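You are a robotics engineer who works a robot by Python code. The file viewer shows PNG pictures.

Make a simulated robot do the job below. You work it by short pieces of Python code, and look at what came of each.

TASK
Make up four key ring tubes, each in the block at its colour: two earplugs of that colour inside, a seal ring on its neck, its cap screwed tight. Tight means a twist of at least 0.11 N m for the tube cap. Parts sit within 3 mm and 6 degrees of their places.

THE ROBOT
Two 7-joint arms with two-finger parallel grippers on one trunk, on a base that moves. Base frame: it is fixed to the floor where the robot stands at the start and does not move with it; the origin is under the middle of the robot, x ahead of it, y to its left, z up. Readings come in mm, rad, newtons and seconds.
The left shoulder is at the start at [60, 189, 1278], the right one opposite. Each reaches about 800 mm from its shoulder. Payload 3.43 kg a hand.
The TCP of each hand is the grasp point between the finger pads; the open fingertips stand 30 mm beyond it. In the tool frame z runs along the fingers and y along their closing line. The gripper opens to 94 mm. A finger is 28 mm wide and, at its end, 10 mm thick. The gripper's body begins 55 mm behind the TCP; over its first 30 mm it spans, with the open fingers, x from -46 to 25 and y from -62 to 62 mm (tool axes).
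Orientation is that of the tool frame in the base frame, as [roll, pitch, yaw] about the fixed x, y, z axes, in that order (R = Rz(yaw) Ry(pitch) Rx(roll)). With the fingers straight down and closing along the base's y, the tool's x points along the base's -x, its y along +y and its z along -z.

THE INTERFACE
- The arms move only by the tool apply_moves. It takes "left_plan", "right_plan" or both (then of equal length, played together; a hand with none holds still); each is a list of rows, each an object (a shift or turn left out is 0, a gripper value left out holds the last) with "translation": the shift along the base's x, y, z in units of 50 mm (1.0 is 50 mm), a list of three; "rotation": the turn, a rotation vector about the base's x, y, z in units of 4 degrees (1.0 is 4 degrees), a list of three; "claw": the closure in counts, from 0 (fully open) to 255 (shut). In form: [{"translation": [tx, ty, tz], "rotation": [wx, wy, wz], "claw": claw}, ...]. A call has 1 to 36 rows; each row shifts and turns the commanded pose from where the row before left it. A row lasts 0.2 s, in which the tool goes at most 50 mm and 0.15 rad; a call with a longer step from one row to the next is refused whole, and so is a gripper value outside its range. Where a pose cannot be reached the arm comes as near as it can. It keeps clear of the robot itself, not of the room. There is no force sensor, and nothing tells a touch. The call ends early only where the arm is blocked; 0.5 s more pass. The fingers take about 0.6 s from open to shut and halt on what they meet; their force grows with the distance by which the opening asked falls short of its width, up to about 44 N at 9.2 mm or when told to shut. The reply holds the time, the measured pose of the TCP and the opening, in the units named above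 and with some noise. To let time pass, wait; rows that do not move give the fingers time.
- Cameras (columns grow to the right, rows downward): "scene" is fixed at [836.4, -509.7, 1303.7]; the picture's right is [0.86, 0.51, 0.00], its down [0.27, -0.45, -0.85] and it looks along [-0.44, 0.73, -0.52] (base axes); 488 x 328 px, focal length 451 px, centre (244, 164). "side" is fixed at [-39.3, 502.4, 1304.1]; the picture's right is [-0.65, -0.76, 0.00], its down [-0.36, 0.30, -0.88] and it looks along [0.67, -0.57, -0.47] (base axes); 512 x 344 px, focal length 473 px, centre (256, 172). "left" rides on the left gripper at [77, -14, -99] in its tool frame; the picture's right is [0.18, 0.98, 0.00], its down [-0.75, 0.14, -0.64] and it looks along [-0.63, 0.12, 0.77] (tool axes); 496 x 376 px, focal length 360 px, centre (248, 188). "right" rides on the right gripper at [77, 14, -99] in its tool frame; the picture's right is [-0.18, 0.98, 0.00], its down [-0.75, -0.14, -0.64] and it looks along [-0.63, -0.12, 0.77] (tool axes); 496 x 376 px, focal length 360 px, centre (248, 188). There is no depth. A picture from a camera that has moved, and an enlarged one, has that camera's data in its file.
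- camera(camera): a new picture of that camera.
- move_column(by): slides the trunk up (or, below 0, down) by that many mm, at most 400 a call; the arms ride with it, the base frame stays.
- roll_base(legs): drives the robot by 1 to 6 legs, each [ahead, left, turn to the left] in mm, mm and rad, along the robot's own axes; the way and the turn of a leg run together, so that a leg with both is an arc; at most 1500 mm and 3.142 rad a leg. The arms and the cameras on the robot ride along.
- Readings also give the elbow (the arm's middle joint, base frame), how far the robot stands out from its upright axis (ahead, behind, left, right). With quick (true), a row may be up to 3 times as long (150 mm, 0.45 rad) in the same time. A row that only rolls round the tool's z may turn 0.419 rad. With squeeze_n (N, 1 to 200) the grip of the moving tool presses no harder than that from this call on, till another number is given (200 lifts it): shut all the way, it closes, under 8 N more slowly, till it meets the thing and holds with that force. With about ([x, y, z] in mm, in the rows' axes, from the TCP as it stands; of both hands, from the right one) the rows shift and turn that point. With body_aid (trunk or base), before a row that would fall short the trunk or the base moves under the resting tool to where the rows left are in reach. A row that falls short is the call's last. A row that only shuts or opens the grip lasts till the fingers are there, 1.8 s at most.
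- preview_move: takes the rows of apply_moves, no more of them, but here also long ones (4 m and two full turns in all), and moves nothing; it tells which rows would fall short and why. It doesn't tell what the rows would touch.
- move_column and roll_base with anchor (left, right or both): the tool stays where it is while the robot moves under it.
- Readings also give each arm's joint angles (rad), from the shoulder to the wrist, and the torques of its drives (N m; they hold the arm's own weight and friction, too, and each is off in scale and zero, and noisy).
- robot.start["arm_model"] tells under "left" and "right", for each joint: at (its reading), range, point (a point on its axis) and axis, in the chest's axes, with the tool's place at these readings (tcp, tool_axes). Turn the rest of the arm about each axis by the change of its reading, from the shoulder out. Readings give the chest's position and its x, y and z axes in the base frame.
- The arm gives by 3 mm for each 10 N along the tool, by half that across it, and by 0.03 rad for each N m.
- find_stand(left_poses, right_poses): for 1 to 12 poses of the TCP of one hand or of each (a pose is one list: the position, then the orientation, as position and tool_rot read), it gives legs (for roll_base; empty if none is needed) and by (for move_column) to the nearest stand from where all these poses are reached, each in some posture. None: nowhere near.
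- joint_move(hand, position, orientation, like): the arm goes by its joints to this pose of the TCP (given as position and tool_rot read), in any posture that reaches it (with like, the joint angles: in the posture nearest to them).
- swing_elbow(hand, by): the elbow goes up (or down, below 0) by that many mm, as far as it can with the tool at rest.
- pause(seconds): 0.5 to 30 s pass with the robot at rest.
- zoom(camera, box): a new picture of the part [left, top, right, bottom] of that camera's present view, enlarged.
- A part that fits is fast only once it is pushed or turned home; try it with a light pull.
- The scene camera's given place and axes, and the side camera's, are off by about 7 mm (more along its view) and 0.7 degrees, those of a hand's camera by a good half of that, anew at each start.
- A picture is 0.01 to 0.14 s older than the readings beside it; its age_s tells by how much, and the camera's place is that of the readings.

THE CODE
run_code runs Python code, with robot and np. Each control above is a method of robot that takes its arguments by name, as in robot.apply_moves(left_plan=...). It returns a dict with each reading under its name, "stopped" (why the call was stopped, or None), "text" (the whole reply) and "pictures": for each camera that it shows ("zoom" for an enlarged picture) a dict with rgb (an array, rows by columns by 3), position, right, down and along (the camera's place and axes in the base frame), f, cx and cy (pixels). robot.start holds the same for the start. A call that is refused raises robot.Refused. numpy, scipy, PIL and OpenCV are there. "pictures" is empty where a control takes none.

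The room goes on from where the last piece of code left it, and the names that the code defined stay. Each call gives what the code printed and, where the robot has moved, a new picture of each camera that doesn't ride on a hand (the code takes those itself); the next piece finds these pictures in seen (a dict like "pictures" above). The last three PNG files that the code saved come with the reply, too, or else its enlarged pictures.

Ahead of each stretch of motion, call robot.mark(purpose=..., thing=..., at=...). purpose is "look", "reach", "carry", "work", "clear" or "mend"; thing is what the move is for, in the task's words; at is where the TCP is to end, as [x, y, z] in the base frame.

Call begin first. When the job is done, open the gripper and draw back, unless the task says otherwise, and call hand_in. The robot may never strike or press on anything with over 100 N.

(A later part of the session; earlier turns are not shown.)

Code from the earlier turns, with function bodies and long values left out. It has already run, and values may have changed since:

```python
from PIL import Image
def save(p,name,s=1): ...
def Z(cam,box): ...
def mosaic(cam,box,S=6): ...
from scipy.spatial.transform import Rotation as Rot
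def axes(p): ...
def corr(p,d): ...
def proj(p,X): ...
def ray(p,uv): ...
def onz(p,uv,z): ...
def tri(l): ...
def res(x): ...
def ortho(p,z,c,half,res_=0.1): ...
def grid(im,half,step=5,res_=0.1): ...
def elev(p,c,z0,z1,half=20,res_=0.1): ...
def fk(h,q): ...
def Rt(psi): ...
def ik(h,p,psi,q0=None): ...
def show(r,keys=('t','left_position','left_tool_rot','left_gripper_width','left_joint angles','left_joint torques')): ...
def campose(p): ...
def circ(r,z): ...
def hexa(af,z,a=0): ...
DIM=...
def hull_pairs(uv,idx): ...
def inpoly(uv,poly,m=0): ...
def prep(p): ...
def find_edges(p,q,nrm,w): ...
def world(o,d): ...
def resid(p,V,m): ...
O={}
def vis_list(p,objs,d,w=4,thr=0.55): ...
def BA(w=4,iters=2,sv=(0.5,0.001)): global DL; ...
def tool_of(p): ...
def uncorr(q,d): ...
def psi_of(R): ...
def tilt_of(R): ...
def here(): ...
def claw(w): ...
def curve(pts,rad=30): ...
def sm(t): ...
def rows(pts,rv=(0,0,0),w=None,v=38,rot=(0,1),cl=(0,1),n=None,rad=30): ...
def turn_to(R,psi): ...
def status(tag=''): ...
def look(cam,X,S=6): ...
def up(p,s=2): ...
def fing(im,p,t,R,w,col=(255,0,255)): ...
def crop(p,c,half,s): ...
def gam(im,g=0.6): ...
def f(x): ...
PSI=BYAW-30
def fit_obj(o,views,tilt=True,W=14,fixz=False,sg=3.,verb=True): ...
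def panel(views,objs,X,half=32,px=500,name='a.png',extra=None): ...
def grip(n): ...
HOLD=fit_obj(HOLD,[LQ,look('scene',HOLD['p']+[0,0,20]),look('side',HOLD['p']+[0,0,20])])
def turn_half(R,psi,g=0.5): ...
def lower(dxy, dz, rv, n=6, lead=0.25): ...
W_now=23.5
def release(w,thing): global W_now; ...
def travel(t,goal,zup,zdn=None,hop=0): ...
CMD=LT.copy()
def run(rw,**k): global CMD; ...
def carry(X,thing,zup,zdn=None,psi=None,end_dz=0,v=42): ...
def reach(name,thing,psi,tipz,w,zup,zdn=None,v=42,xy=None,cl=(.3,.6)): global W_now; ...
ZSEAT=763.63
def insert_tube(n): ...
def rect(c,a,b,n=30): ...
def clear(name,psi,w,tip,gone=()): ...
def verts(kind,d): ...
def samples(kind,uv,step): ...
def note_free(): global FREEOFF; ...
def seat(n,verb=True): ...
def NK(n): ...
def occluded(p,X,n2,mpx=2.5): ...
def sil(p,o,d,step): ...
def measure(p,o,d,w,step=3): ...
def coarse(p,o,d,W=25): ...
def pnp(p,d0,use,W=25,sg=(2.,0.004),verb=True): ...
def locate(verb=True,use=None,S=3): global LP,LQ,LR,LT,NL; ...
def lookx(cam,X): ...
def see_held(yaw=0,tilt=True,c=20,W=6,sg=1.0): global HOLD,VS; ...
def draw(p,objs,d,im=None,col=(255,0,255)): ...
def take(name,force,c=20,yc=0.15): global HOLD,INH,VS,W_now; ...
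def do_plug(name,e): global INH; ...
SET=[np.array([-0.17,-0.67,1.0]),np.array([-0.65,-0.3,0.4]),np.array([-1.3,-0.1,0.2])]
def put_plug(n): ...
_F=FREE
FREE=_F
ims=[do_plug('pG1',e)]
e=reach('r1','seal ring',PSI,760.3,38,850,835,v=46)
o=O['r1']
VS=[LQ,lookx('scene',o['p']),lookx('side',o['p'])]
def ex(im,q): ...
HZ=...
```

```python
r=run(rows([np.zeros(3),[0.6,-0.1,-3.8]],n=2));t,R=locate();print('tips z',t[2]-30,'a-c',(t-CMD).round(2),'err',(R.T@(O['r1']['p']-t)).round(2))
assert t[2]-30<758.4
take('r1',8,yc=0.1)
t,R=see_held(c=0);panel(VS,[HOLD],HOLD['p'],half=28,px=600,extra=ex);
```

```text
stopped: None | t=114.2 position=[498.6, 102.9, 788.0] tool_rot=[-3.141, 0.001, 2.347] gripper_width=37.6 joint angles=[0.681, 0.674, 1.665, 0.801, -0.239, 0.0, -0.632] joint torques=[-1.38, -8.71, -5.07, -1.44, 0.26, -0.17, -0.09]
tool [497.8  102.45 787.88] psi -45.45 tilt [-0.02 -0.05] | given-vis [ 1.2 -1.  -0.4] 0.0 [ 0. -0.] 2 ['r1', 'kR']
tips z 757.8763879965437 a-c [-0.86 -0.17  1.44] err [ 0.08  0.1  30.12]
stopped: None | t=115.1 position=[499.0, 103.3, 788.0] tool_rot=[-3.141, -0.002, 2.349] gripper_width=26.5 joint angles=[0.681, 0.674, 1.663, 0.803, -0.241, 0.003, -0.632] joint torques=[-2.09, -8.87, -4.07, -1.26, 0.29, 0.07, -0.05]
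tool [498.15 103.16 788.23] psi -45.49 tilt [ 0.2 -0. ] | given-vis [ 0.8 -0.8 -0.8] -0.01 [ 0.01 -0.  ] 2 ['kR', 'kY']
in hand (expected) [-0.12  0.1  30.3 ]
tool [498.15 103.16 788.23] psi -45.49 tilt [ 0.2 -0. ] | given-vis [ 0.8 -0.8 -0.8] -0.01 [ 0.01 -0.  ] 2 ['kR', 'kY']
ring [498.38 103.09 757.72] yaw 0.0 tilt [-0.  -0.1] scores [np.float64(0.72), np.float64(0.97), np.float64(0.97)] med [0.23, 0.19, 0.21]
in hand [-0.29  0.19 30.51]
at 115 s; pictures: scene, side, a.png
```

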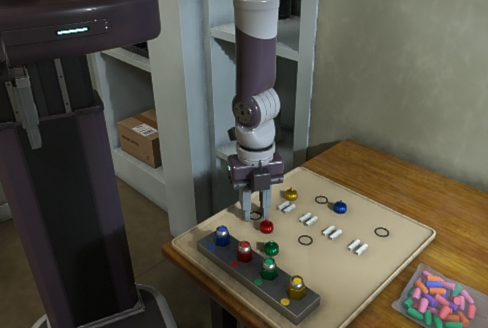

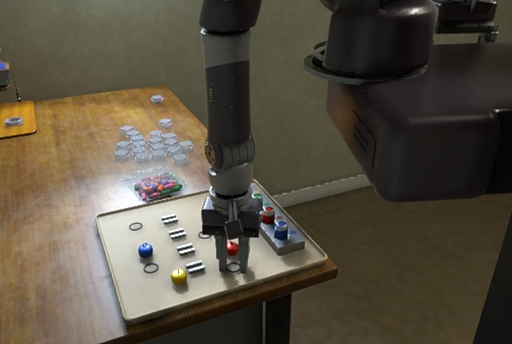

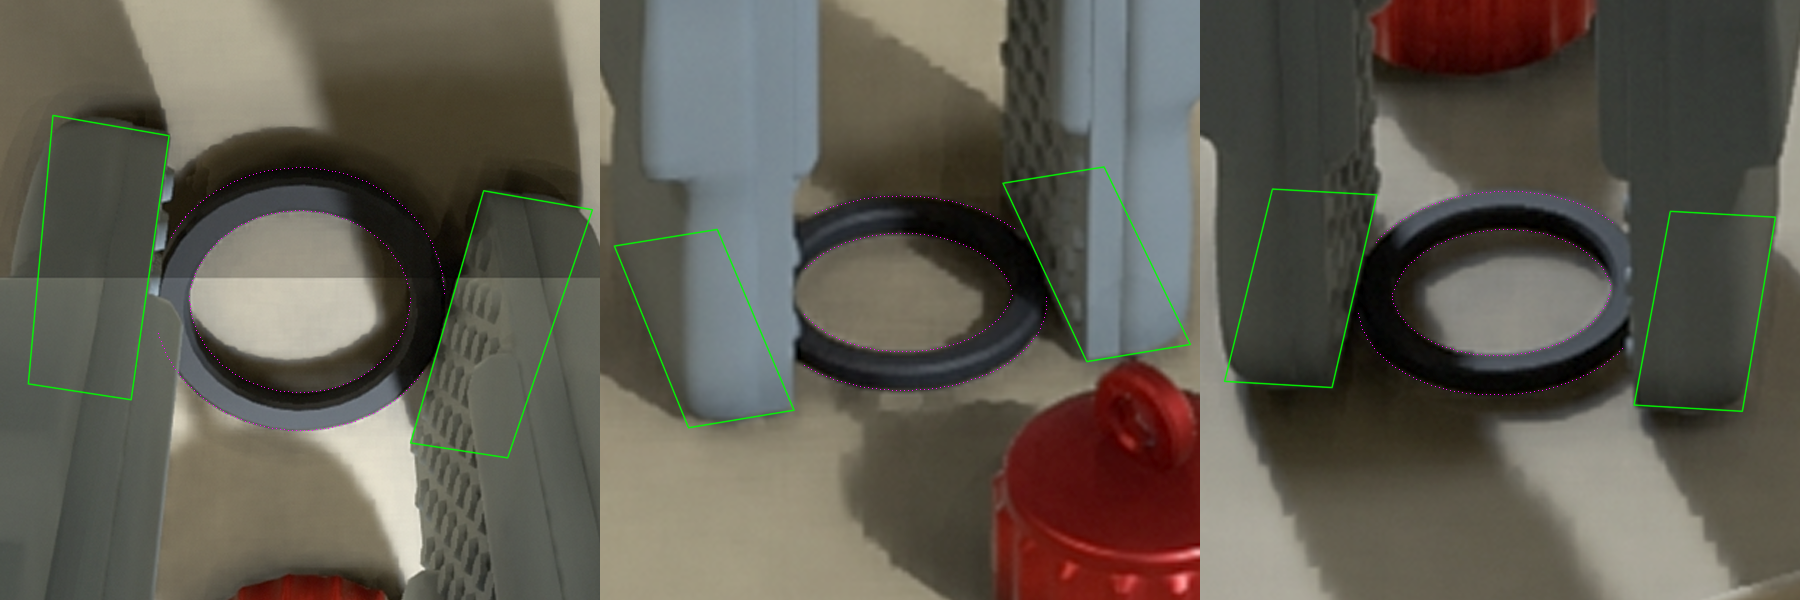

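```python
INH=LR.T@(HOLD['p']-LT)
carry(NK('B')+[0,0,3],'seal ring',850,848,end_dz=-12,v=36)
t,R=see_held(c=0);note_free();print('off',(HOLD['p']-NK('B')).round(2));panel(VS,[HOLD,O['sB']],HOLD['p'],half=24,px=600);
```

```text
stopped: None | t=117.1 position=[495.3, -9.1, 838.8] tool_rot=[3.14, 0.004, 2.342] gripper_width=26.5 joint angles=[0.199, 0.592, 1.368, 1.251, 0.014, -0.075, -0.41] joint torques=[-1.1, -9.62, -5.89, -0.84, 0.35, 0.04, -0.11]
tool [493.9   -8.44 837.92] psi -45.72 tilt [-0.21 -0.01] | given-vis [ 0.4 -1.7 -1.3] -0.06 [-0.03  0.01] 7 ['dG', 'dR', 'r3', 'kR', 'kG', 'sB', 'sR']
ring [494.26  -8.49 807.63] yaw -0.0 tilt [-0.1 -0.4] scores [np.float64(0.9), np.float64(0.99), np.float64(0.94)] med [0.18, 0.27, 0.29]
in hand [-0.22  0.14 30.29]
   actual-commanded [-0.75  0.57  0.21] mean [-0.2  -0.25  0.21]
off [-0.48  0.79  3.24]
at 117 s; pictures: scene, side, a.png
```

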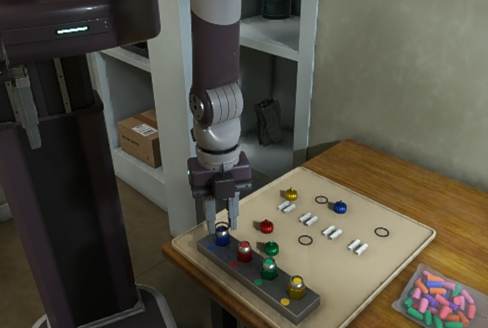

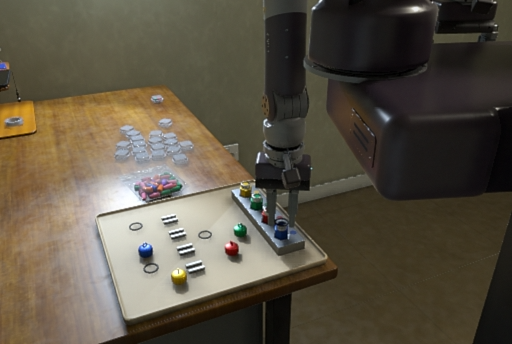

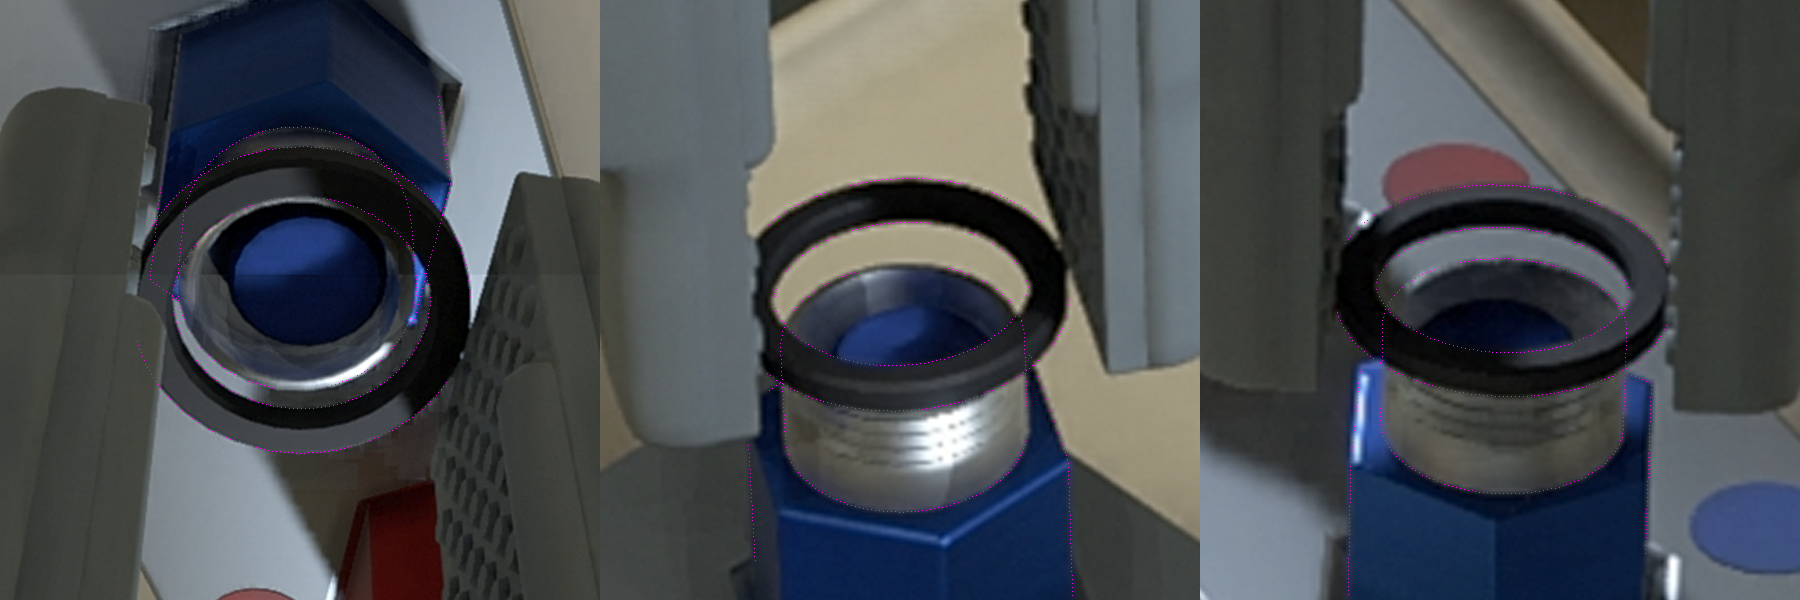

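```python
def approach(n,gap,g=0.6):
    cur=LT-CMD;so=np.mean(SET[-8:],0)
    exp=HOLD['p']+g*(so-cur);d=NK(n)+[0,0,gap]-exp;print('step',d.round(2))
    r=run(rows([np.zeros(3),d],n=2))
    t,R=see_held(c=0);SET.append(t-CMD);off=HOLD['p']-NK(n);print('off',off.round(2),'a-c',SET[-1].round(2))
    panel(VS,[HOLD,O['s'+n]],HOLD['p'],half=24,px=500);return off
INH=LR.T@(HOLD['p']-LT)
off=approach('B',0.9)
```

```text
step [ 0.14 -0.42 -2.44]
stopped: None | t=117.9 position=[495.0, -9.9, 835.7] tool_rot=[3.14, 0.004, 2.342] gripper_width=26.5 joint angles=[0.201, 0.604, 1.367, 1.241, 0.0, -0.075, -0.398] joint torques=[-1.21, -9.53, -5.8, -0.75, 0.23, 0.19, -0.07]
tool [495.03  -8.87 835.44] psi -45.76 tilt [-0.21  0.1 ] | given-vis [ 1.  -0.2 -1.3] 0.04 [0.05 0.04] 7 ['dG', 'dR', 'r3', 'kR', 'kG', 'sB', 'sR']
ring [495.45  -9.04 805.03] yaw -0.0 tilt [-0.3 -0.4] scores [np.float64(0.91), np.float64(0.98), np.float64(0.99)] med [0.19, 0.34, 0.27]
in hand [-0.3   0.15 30.42]
off [0.71 0.25 0.63] a-c [0.23 0.56 0.17]
at 118 s; pictures: scene, side, a.png
```

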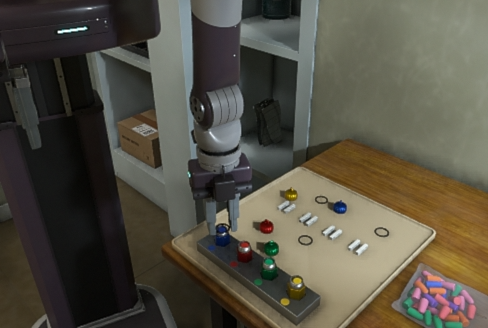

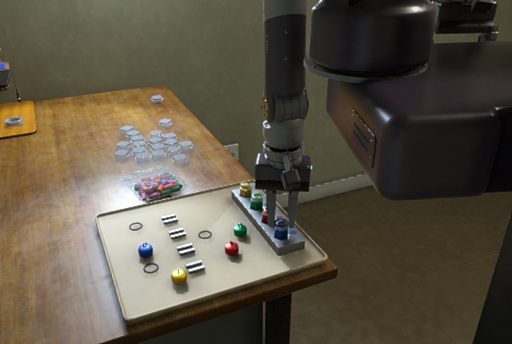

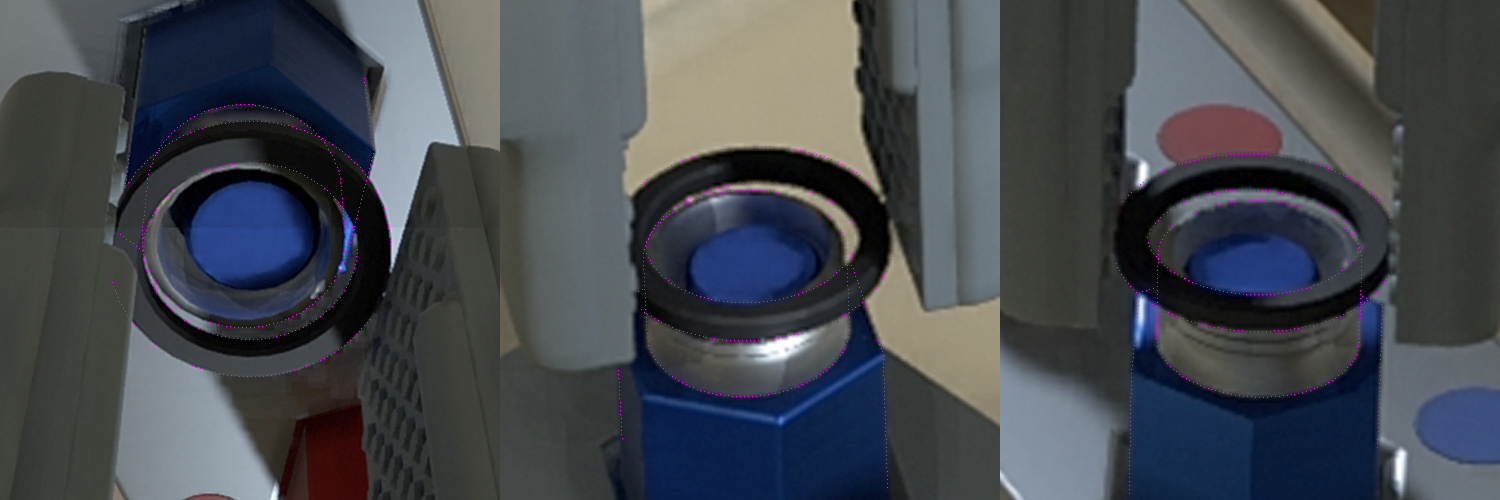

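```python
r=run([dict(translation=[-0.5/50,-0.1/50,-0.2/50]),dict(translation=[0,0,-1.5/50]),dict(translation=[0,0,-2.0/50])])
t,R=see_held(c=0);off=HOLD['p']-NK('B');print('off',off.round(2),'a-c',(t-CMD).round(2));panel(VS,[HOLD],HOLD['p'],half=24,px=500);
```

```text
stopped: None | t=119.0 position=[494.4, -8.9, 831.4] tool_rot=[3.14, 0.004, 2.342] gripper_width=26.5 joint angles=[0.197, 0.621, 1.367, 1.227, 0.0, -0.08, -0.394] joint torques=[-1.37, -9.96, -5.41, -0.31, 0.22, 0.05, -0.06]
tool [493.9   -9.39 831.3 ] psi -45.79 tilt [-0.13  0.04] | given-vis [ 0.4  0.1 -1.5] -0.01 [0.06 0.02] 6 ['dR', 'r3', 'kR', 'kG', 'sB', 'sR']
ring [494.29  -9.53 800.79] yaw 0.0 tilt [-0.1 -0.9] scores [np.float64(0.8), np.float64(0.93), np.float64(0.91)] med [0.34, 0.34, 0.47]
in hand [-0.31  0.15 30.51]
off [-0.45 -0.25 -3.61] a-c [-0.4   0.15 -0.27]
at 119 s; pictures: scene, side, a.png
```

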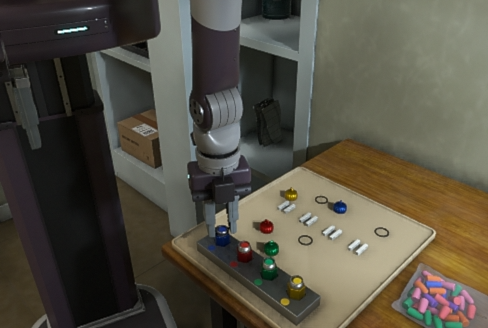

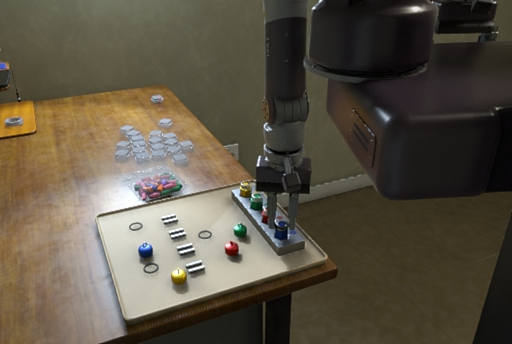

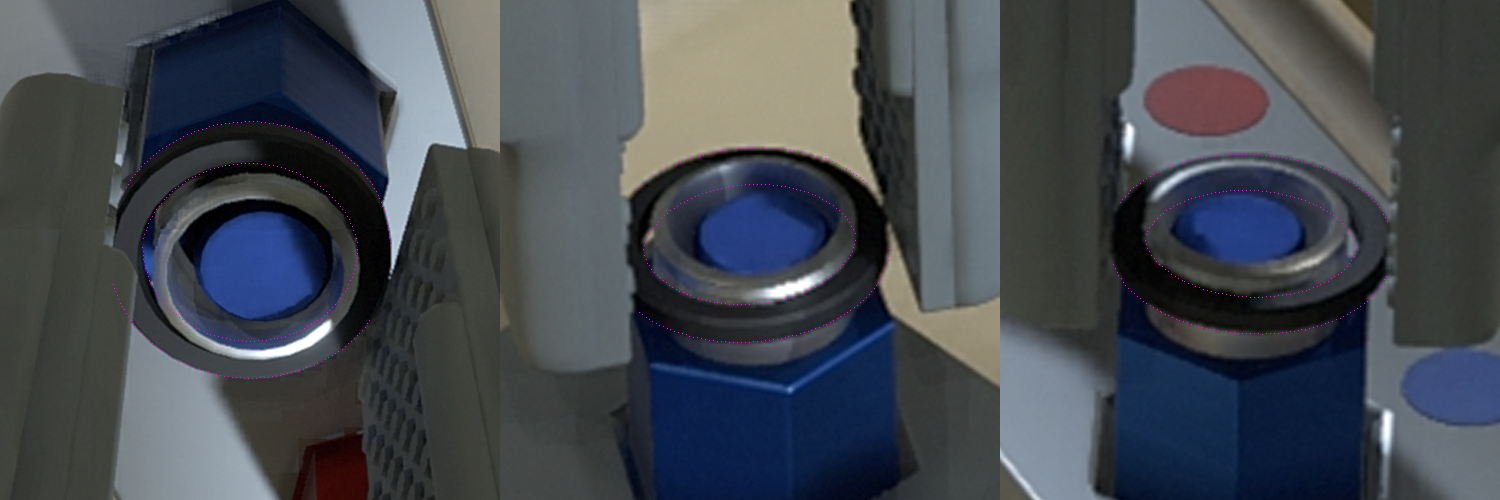

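```python
ZSH=ZSEAT+DIM['th']
r=run(rows([np.zeros(3),[0.2,0.1,ZSH+0.1-HOLD['p'][2]]],n=3))
t,R=locate();print('ring bottom above shoulder',(t+R@INH)[2]-ZSH)
release(38,'seal ring');locate(verb=False)
vs=[LQ,lookx('scene',NK('B')),lookx('side',NK('B'))]
def ring_on(n,vs):
    o=fit_obj(dict(kind='ring',p=np.r_[NK(n)[:2],ZSH]),vs,W=4,sg=1.);print('ring vs seat',(o['p']-np.r_[NK(n)[:2],ZSH]).round(2));return o
o=ring_on('B',vs);panel(vs,[],o['p'],half=24,px=500)
_F=FREE;FREE=[n for n in _F if n[0]!='s'];print([(ps,)+clear('r3',ps,38,758) for ps in(-120,-110,-105,-100,-95,-90)]);FREE=_F
```

```text
stopped: None | t=119.9 position=[494.9, -9.3, 826.4] tool_rot=[3.14, 0.004, 2.342] gripper_width=26.5 joint angles=[0.202, 0.648, 1.363, 1.208, -0.005, -0.082, -0.394] joint torques=[-1.13, -10.23, -5.32, -0.38, 0.37, 0.03, -0.11]
tool [495.09  -8.72 825.94] psi -45.75 tilt [-0.21  0.03] | given-vis [ 1.6 -0.1 -2. ] -0.06 [0.04 0.01] 6 ['dR', 'r3', 'kR', 'kG', 'sB', 'sR']
ring bottom above shoulder 0.6232521103180488
stopped: None | t=120.7 position=[494.8, -8.4, 824.9] tool_rot=[-3.142, 0.004, 2.342] gripper_width=37.9 joint angles=[0.201, 0.651, 1.361, 1.204, -0.007, -0.082, -0.391] joint torques=[-1.82, -9.75, -5.76, -0.67, 0.35, 0.17, -0.07]
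ring [495.27  -8.86 795.57] yaw 0.0 tilt [0.2 0.2] scores [np.float64(0.86), np.float64(0.85), np.float64(0.87)] med [0.3, 0.23, 0.34]
ring vs seat [0.53 0.42 0.54]
[(-120, 6.3, 'rail'), (-110, 11.0, 'rail'), (-105, 13.1, 'rail'), (-100, 10.5, 'rail'), (-95, 8.1, 'rail'), (-90, 5.8, 'rail')]
at 121 s; pictures: scene, side, a.png
```

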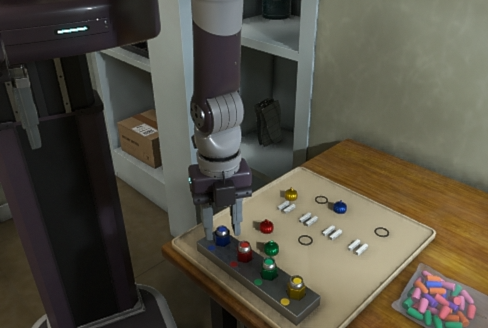

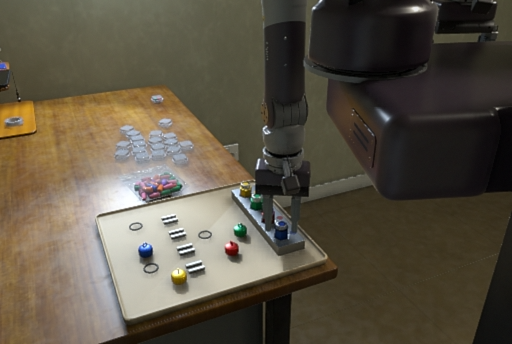

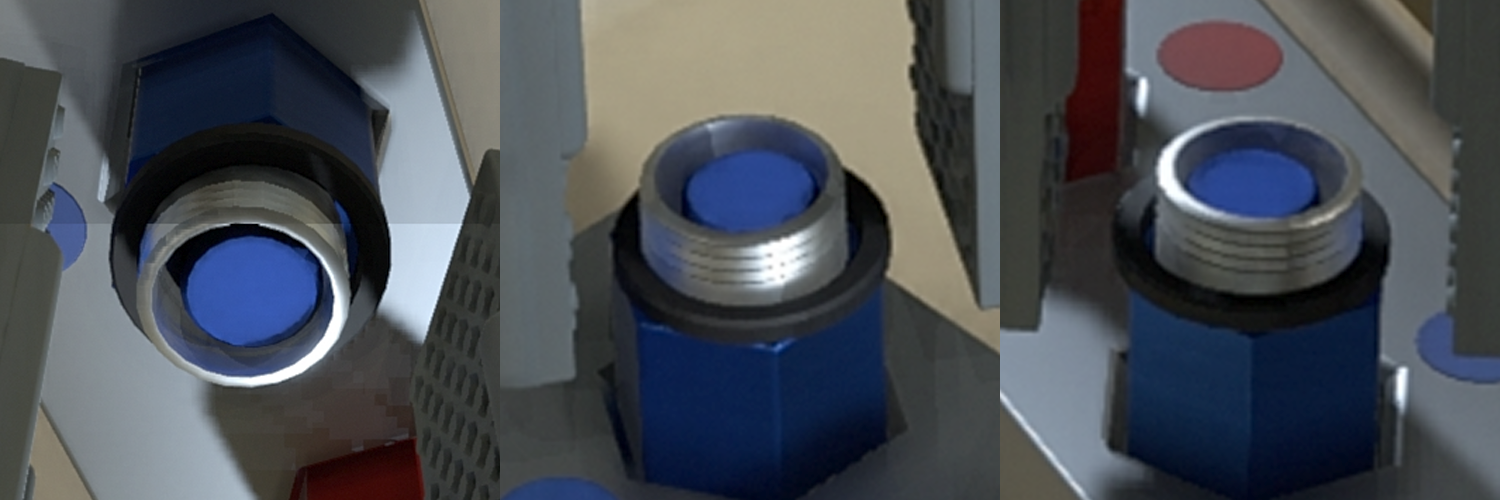

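```python
ZSH=795.5
def mark_ring(n,o):
    O['q'+n]=o;FREE.append('q'+n)
mark_ring('B',o)
def ring_pick(name,psi):
    global INH
    e=reach(name,'seal ring',psi,757.1,38,848,835,v=42)
    print('tips above tray',LT[2]-30-DIM['z0'])
    if LT[2]-30-DIM['z0']>0.6:
        run(rows([np.zeros(3),[0,0,DIM['z0']-0.3+30-LT[2]]],n=1));locate();print('tips above tray',LT[2]-30-DIM['z0'])
    assert abs(e[0])<3 and abs(e[1])<2.5 and LT[2]-30-DIM['z0']<0.8
    take(name,8,yc=0.15);assert 25.5<W_now<27.5
    t,R=see_held(c=0);INH=R.T@(HOLD['p']-t);assert INH[2]<31.1
def ring_over(n):
    global INH
    carry(NK(n)+[0,0,2.2],'seal ring',850,848,end_dz=-11,v=40)
    t,R=see_held(c=0);note_free();INH=R.T@(HOLD['p']-t);off=HOLD['p']-NK(n);print('off',off.round(2));panel(VS,[HOLD,O['s'+n]],HOLD['p'],half=24,px=500);return off
ring_pick('r3',-105)
off=ring_over('R')
```

```text
stopped: None | t=124.9 position=[613.4, 85.5, 787.3] tool_rot=[3.142, 0.002, 1.311] gripper_width=37.9 joint angles=[0.606, 1.285, 0.433, 1.424, -0.627, -0.002, -1.208] joint torques=[-1.95, -13.38, -6.15, -1.65, 0.29, -0.25, -0.09]
tool [612.74  85.26 788.01] psi -104.84 tilt [-0.   -0.01] | given-vis [ 2.7  1.1 -2.5] 0.01 [-0.01 -0.02] 2 ['r3', 'kR']
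   actual-commanded [-0.51 -0.02  1.12] mean [-0.31 -0.15  0.28]
error in tool axes [-0.15  0.36  0.91] psi err -0.16
tips above tray 0.25995437961296375
stopped: None | t=126.1 position=[613.3, 85.4, 787.4] tool_rot=[3.142, 0.004, 1.311] gripper_width=26.3 joint angles=[0.606, 1.288, 0.424, 1.433, -0.627, -0.005, -1.208] joint torques=[-2.11, -12.97, -6.69, -1.29, 0.24, -0.21, -0.09]
tool [612.81  85.28 788.12] psi -104.82 tilt [0.07 0.09] | given-vis [ 1.7  0.8 -0.8] 0.0 [-0.01 -0.01] 1 ['kR']
in hand (expected) [-0.11  0.15 30.31]
tool [612.81  85.28 788.12] psi -104.82 tilt [0.07 0.09] | given-vis [ 1.7  0.8 -0.8] 0.0 [-0.01 -0.01] 1 ['kR']
ring [612.75  85.08 757.78] yaw -0.0 tilt [0.  0.1] scores [np.float64(0.96), 0.0] med [0.14, 0.11]
in hand [-0.16  0.01 30.34]
stopped: None | t=129.8 position=[549.0, -24.7, 837.3] tool_rot=[3.141, 0.006, 2.343] gripper_width=26.2 joint angles=[0.225, 0.764, 1.082, 1.271, 0.07, 0.016, -0.49] joint torques=[-1.77, -11.44, -6.41, -0.86, 0.26, 0.06, -0.08]
tool [548.65 -24.01 836.4 ] psi -45.66 tilt [-0.2   0.23] | given-vis [ 1.7 -0.5 -1.4] -0.02 [0.01 0.02] 5 ['dG', 'dY', 'kG', 'sR', 'sG']
ring [548.94 -24.3  805.82] yaw 0.0 tilt [-0.3 -0.2] scores [np.float64(0.92), np.float64(0.99), np.float64(0.99)] med [0.2, 0.27, 0.53]
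in hand [-0.24  0.01 30.58]
   actual-commanded [-0.19  0.45 -0.26] mean [-0.42 -0.09  0.26]
off [0.29 0.41 1.42]
at 130 s; pictures: scene, side, a.png
```

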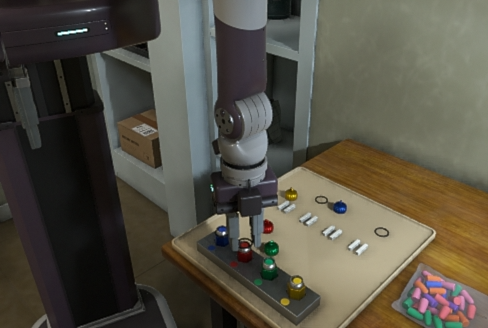

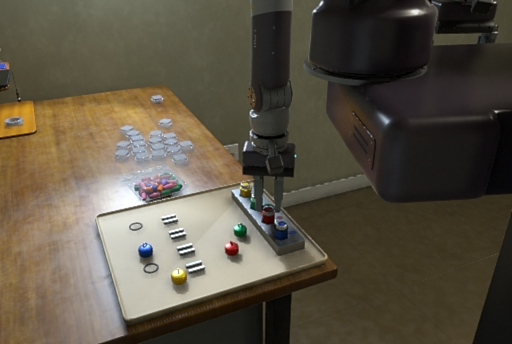

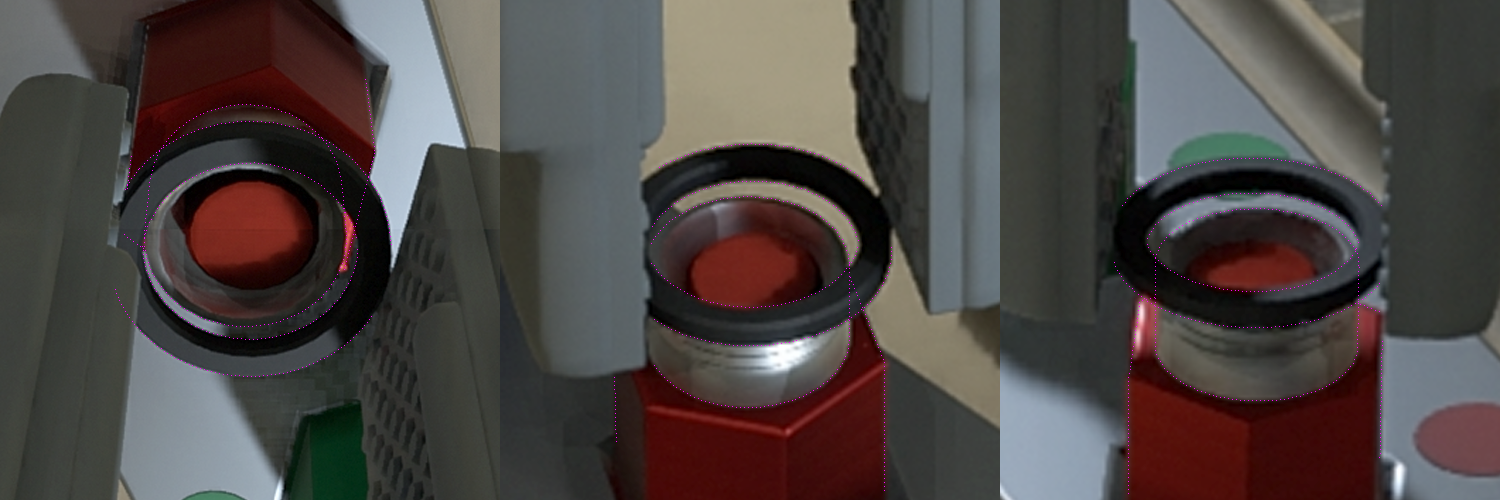

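```python
def ring_down(n):
    off=HOLD['p']-NK(n);cur=LT-CMD;so=np.mean(SET[-8:],0)
    d=-0.7*(off+0.4*(so-cur))[:2];dz=-(off[2]+3.3)
    r=run([dict(translation=[d[0]/50,d[1]/50,0.1*dz/50]),dict(translation=[0,0,0.4*dz/50]),dict(translation=[0,0,0.5*dz/50])])
    i0=INH.copy();t,R=see_held(c=0);off=HOLD['p']-NK(n);print('off',off.round(2),'a-c',(t-CMD).round(2));a=panel(VS,[HOLD],HOLD['p'],half=24,px=400)
    assert off[2]<-1.8 and np.degrees(np.linalg.norm(HOLD['tilt']))<3 and abs((R.T@(HOLD['p']-t))[2]-i0[2])<0.7
    r=run(rows([np.zeros(3),np.r_[-0.4*off[:2],ZSH+0.1-HOLD['p'][2]]],n=3))
    t,R=locate();print('ring bottom above shoulder',(t+R@INH)[2]-ZSH)
    release(38,'seal ring');locate(verb=False)
    vs=[LQ,lookx('scene',NK(n)),lookx('side',NK(n))]
    o=ring_on(n,vs);b=panel(vs,[],o['p'],half=24,px=400,name=None);mark_ring(n,o)
    Image.fromarray(np.vstack([a,b])).save('b.png')
ring_down('R')
```

```text
stopped: None | t=130.6 position=[549.7, -25.7, 831.8] tool_rot=[3.139, 0.005, 2.344] gripper_width=26.2 joint angles=[0.223, 0.843, 0.965, 1.358, 0.047, -0.031, -0.466] joint torques=[-1.84, -11.94, -6.69, -0.87, 0.34, 0.12, -0.1]
tool [548.15 -24.13 831.55] psi -45.68 tilt [-0.36  0.06] | given-vis [ 1.8 -0.9 -1.2] -0.0 [-0.01  0.02] 4 ['dB', 'dG', 'kG', 'sG']
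ring [548.4  -24.22 801.16] yaw -0.0 tilt [ 0.  -0.6] scores [np.float64(0.84), np.float64(0.96), np.float64(0.91)] med [0.29, 0.31, 0.49]
in hand [-0.09 -0.01 30.38]
off [-0.25  0.49 -3.23] a-c [-0.47  0.53 -0.4 ]
stopped: None | t=131.5 position=[549.2, -25.2, 825.5] tool_rot=[3.139, 0.005, 2.342] gripper_width=26.2 joint angles=[0.222, 0.864, 0.965, 1.335, 0.038, -0.03, -0.457] joint torques=[-1.23, -11.54, -6.24, -1.05, 0.33, 0.07, -0.1]
tool [548.96 -24.82 826.18] psi -45.74 tilt [-0.33  0.03] | given-vis [ 1.  -0.3 -0. ] -0.04 [ 0.02 -0.  ] 6 ['dB', 'dG', 'kG', 'sB', 'sG', 'qB']
ring bottom above shoulder 0.09980011200991612
stopped: None | t=132.2 position=[549.1, -25.4, 825.5] tool_rot=[3.139, 0.005, 2.342] gripper_width=37.9 joint angles=[0.222, 0.864, 0.963, 1.335, 0.04, -0.028, -0.457] joint torques=[-1.71, -11.45, -6.51, -0.83, 0.36, 0.14, -0.11]
ring [549.13 -24.81 795.59] yaw 0.0 tilt [0.4 1. ] scores [np.float64(0.88), np.float64(0.85), np.float64(0.9)] med [0.31, 0.21, 0.29]
ring vs seat [ 0.48 -0.1   0.09]
at 132 s; pictures: scene, side, a.png, b.png
```

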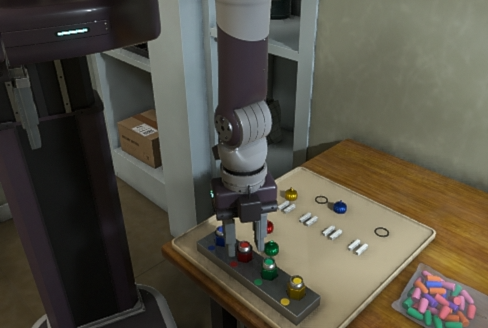

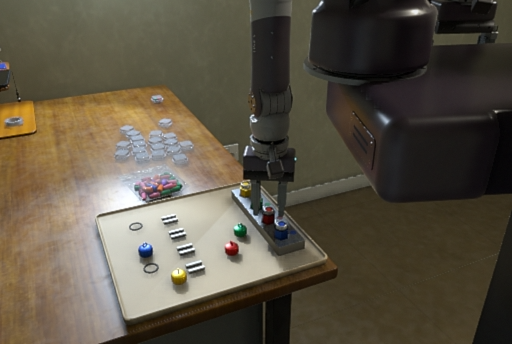

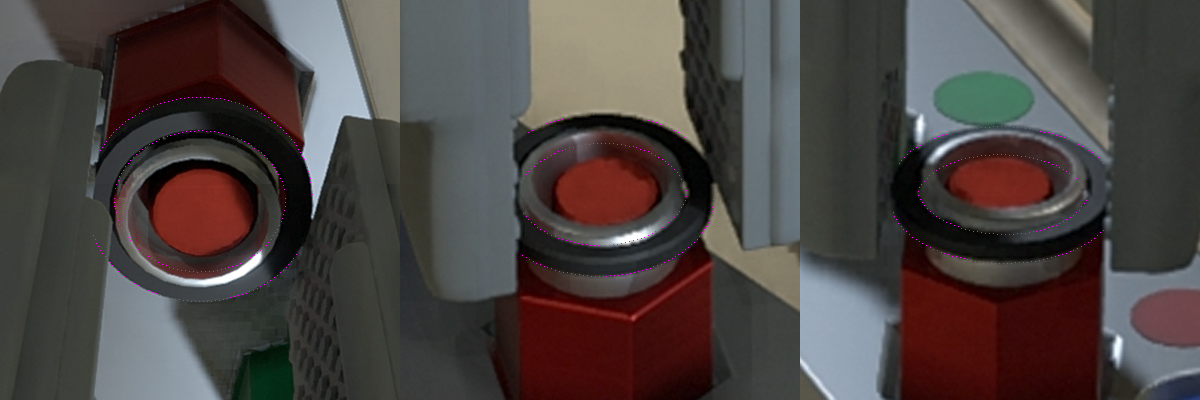

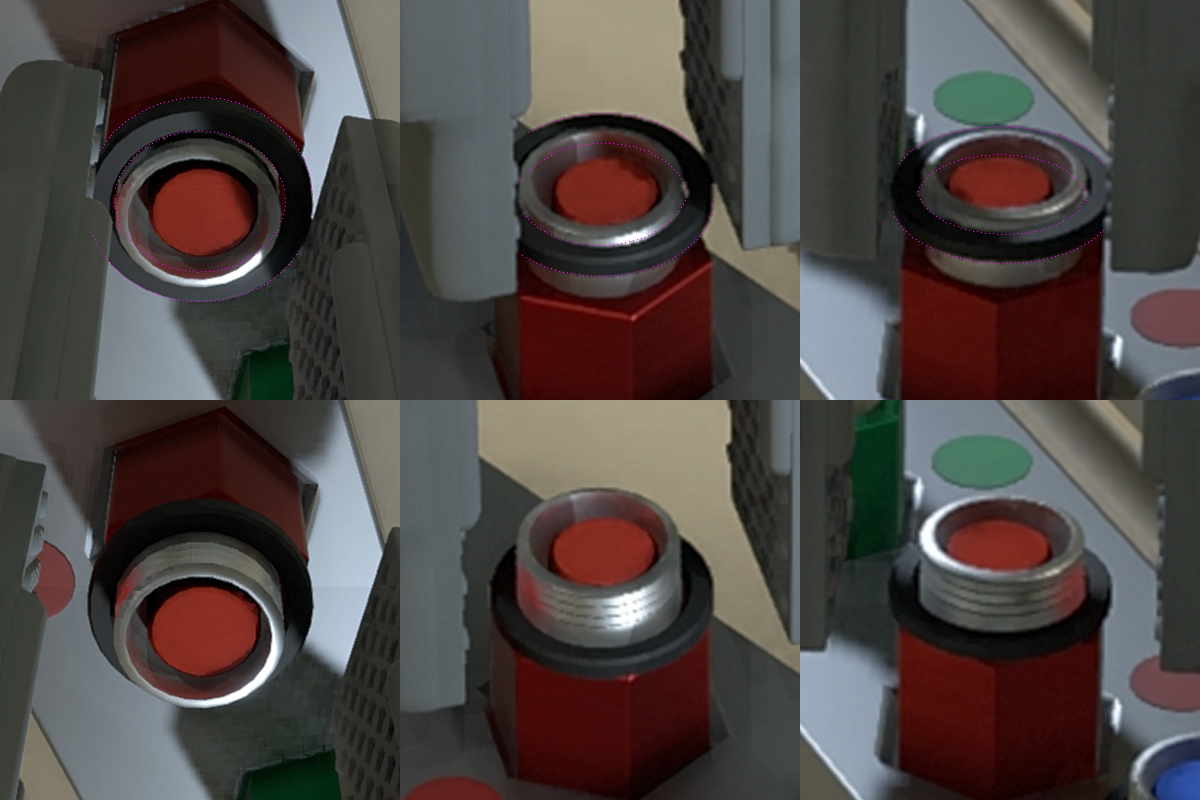

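```python
ring_pick('r2',-42)
off=ring_over('G')
```

```text
stopped: None | t=134.8 position=[593.4, 216.0, 788.5] tool_rot=[3.14, 0.001, 2.407] gripper_width=38.1 joint angles=[0.993, 1.115, 0.773, 1.148, 0.002, 0.099, -1.129] joint torques=[-2.26, -11.78, -5.95, -0.99, 0.23, 0.22, -0.05]
tool [593.56 216.48 787.99] psi -42.15 tilt [-0.06 -0.09] | given-vis [ 1.1 -0.9 -2.5] -0.0 [0.02 0.  ] 3 ['r2', 'kB', 'kY']
   actual-commanded [ 1.65 -0.15  1.15] mean [-0.21 -0.07  0.26]
error in tool axes [ 1.57 -1.35  0.89] psi err 0.15
tips above tray 0.2344068464526572
stopped: None | t=136.5 position=[593.3, 215.5, 788.5] tool_rot=[-3.141, -0.001, 2.406] gripper_width=25.8 joint angles=[0.991, 1.115, 0.773, 1.15, -0.009, 0.101, -1.114] joint torques=[-2.01, -12.82, -6.57, -1.71, 0.37, -0.07, -0.1]
tool [593.18 216.27 788.46] psi -42.05 tilt [ 0.14 -0.1 ] | given-vis [ 0.7  0.  -1.1] -0.0 [ 0.01 -0.01] 2 ['kB', 'kY']
in hand (expected) [ 1.4   0.15 30.47]
tool [593.18 216.27 788.46] psi -42.05 tilt [ 0.14 -0.1 ] | given-vis [ 0.7  0.  -1.1] -0.0 [ 0.01 -0.01] 2 ['kB', 'kY']
ring [592.06 217.35 758.09] yaw 0.0 tilt [-0.2  0.2] scores [np.float64(0.62), np.float64(0.95), np.float64(0.99)] med [0.21, 0.51, 0.38]
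in hand [ 1.46  0.07 30.38]
stopped: None | t=139.3 position=[605.4, -40.6, 837.7] tool_rot=[3.141, 0.005, 2.352] gripper_width=26.2 joint angles=[0.237, 0.951, 0.764, 1.295, 0.003, 0.126, -0.429] joint torques=[-0.91, -13.8, -7.32, -1.64, 0.3, 0.07, -0.12]
tool [603.75 -41.04 837.57] psi -45.12 tilt [-0.17  0.08] | given-vis [ 0.1 -1.  -1.2] -0.03 [ 0.02 -0.01] 3 ['dY', 'sG', 'sY']
ring [602.82 -39.91 807.4 ] yaw 0.0 tilt [-0.2 -0.2] scores [np.float64(0.86), np.float64(0.97), np.float64(0.95)] med [0.18, 0.23, 0.31]
in hand [ 1.54  0.1  30.16]
   actual-commanded [ 0.14 -0.52  0.85] mean [-0.11 -0.05  0.34]
off [ 0.4  -0.42  3.  ]
at 139 s; pictures: scene, side, a.png
```

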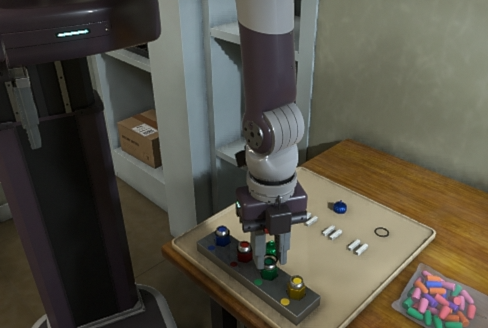

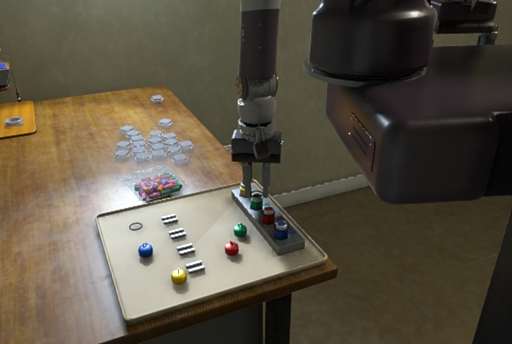

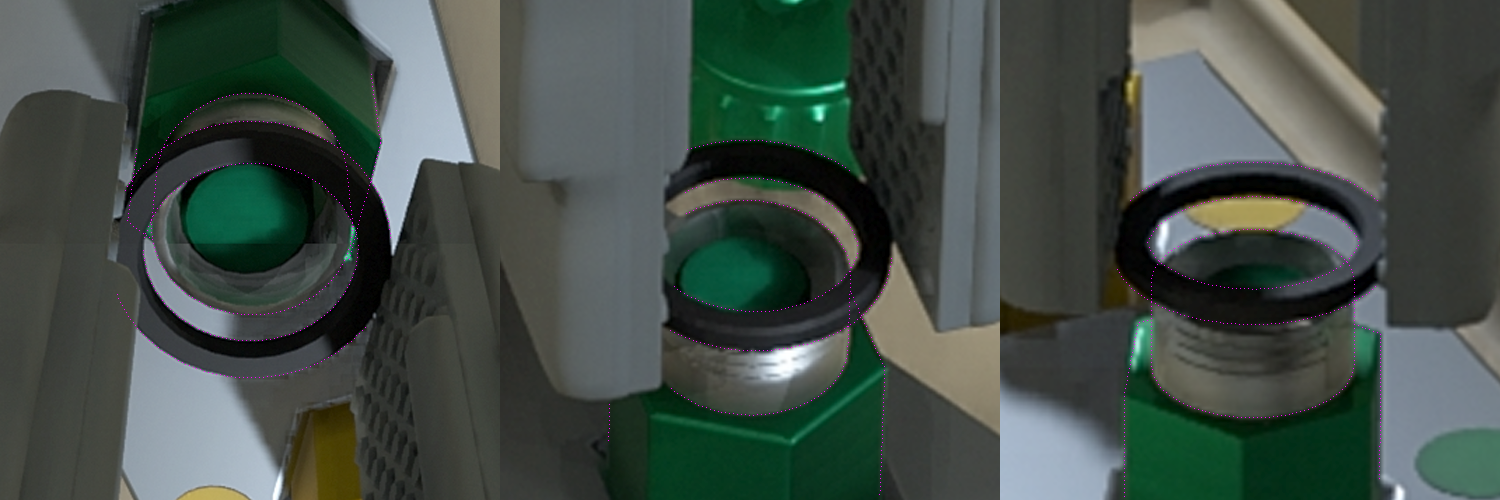

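```python
ring_down('G')
ring_pick('r4',PSI)
off=ring_over('Y')
```

```text
stopped: None | t=140.2 position=[604.0, -40.8, 829.5] tool_rot=[3.141, 0.005, 2.352] gripper_width=26.2 joint angles=[0.239, 0.977, 0.763, 1.276, 0.003, 0.12, -0.429] joint torques=[-1.18, -14.13, -7.26, -1.43, 0.23, 0.02, -0.03]
tool [602.7  -40.33 830.09] psi -45.16 tilt [-0.13  0.05] | given-vis [ 0.1  0.1 -1.9] 0.0 [ 0.03 -0.03] 5 ['dR', 'dY', 'sG', 'sY', 'qR']
ring [601.91 -39.28 799.59] yaw -0.0 tilt [-0.2 -0.5] scores [np.float64(0.77), np.float64(0.84), np.float64(0.87)] med [0.45, 0.25, 0.66]
in hand [ 1.36  0.15 30.5 ]
off [-0.5   0.22 -4.81] a-c [-0.7   0.08 -0.32]
stopped: None | t=141.2 position=[604.6, -39.8, 825.4] tool_rot=[3.141, 0.005, 2.352] gripper_width=26.2 joint angles=[0.241, 0.993, 0.759, 1.264, 0.003, 0.12, -0.431] joint torques=[-1.17, -13.46, -7.25, -1.77, 0.22, 0.1, -0.03]
tool [603.62 -40.14 826.19] psi -45.21 tilt [-0.22  0.06] | given-vis [ 1.7  0.3 -1.2] -0.06 [ 0.03 -0.02] 5 ['dR', 'dY', 'sG', 'sY', 'qR']
ring bottom above shoulder 0.5216201536024982
stopped: None | t=141.9 position=[604.5, -40.0, 825.4] tool_rot=[3.141, 0.005, 2.352] gripper_width=37.6 joint angles=[0.241, 0.995, 0.759, 1.262, 0.005, 0.122, -0.433] joint torques=[-1.28, -13.79, -7.32, -1.43, 0.3, 0.08, -0.11]
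ring [602.77 -39.17 795.51] yaw -0.0 tilt [-0.2  0.2] scores [np.float64(0.82), np.float64(0.81), np.float64(0.93)] med [0.44, 0.21, 0.45]
ring vs seat [0.35 0.33 0.01]
stopped: None | t=144.5 position=[728.2, 174.5, 787.4] tool_rot=[3.14, -0.002, 2.344] gripper_width=37.6 joint angles=[0.798, 1.45, 0.408, 0.771, -0.002, 0.51, -0.993] joint torques=[-1.84, -13.56, -7.58, -3.22, 0.36, -0.2, -0.1]
tool [727.8  174.77 787.98] psi -45.78 tilt [ 0.06 -0.15] | given-vis [-0.4  0.5  0.1] 0.0 [ 0.01 -0.01] 1 ['r4']
   actual-commanded [ 0.21 -0.9   1.22] mean [-0.05 -0.08  0.51]
error in tool axes [0.83 0.36 0.88] psi err 0.3
tips above tray 0.22163547111233584
stopped: None | t=146.2 position=[730.4, 175.2, 786.7] tool_rot=[3.14, -0.001, 2.345] gripper_width=26.2 joint angles=[0.798, 1.452, 0.407, 0.768, 0.0, 0.513, -0.995] joint torques=[-1.98, -13.93, -7.9, -3.39, 0.37, -0.21, -0.11]
tool [728.25 175.66 787.79] psi -45.62 tilt [0.02 0.05] | given-vis [ 1.9 -0.2 -0.5] 0.0 [-0.  0.] 0 []
in hand (expected) [ 0.68  0.15 30.13]
tool [728.25 175.66 787.79] psi -45.62 tilt [0.02 0.05] | given-vis [ 1.9 -0.2 -0.5] 0.0 [-0.  0.] 0 []
ring [727.44 175.43 758.98] yaw 0.0 tilt [-0.7  0.9] scores [np.float64(0.92), np.float64(0.94)] med [0.27, 0.19]
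in hand [ 0.41 -0.72 28.81]
stopped: None | t=149.1 position=[658.1, -52.5, 834.7] tool_rot=[-3.141, -0.002, 2.344] gripper_width=26.4 joint angles=[0.257, 1.086, 0.632, 1.117, 0.002, 0.307, -0.456] joint torques=[-1.33, -14.74, -8.48, -2.9, 0.23, 0.09, -0.1]
tool [657.76 -53.6  834.86] psi -45.76 tilt [ 0.16 -0.  ] | given-vis [ 1.   1.4 -1.1] -0.02 [-0.01 -0.02] 2 ['dG', 'sY']
ring [656.76 -52.58 805.88] yaw -0.0 tilt [-0.5  0.9] scores [np.float64(0.86), np.float64(0.99), np.float64(0.98)] med [0.19, 0.35, 0.3]
in hand [ 1.37  0.06 28.98]
   actual-commanded [ 0.31  0.14 -0.03] mean [-0.07 -0.07  0.49]
off [0.16 1.47 1.48]
at 149 s; pictures: scene, side, b.png, a.png
```

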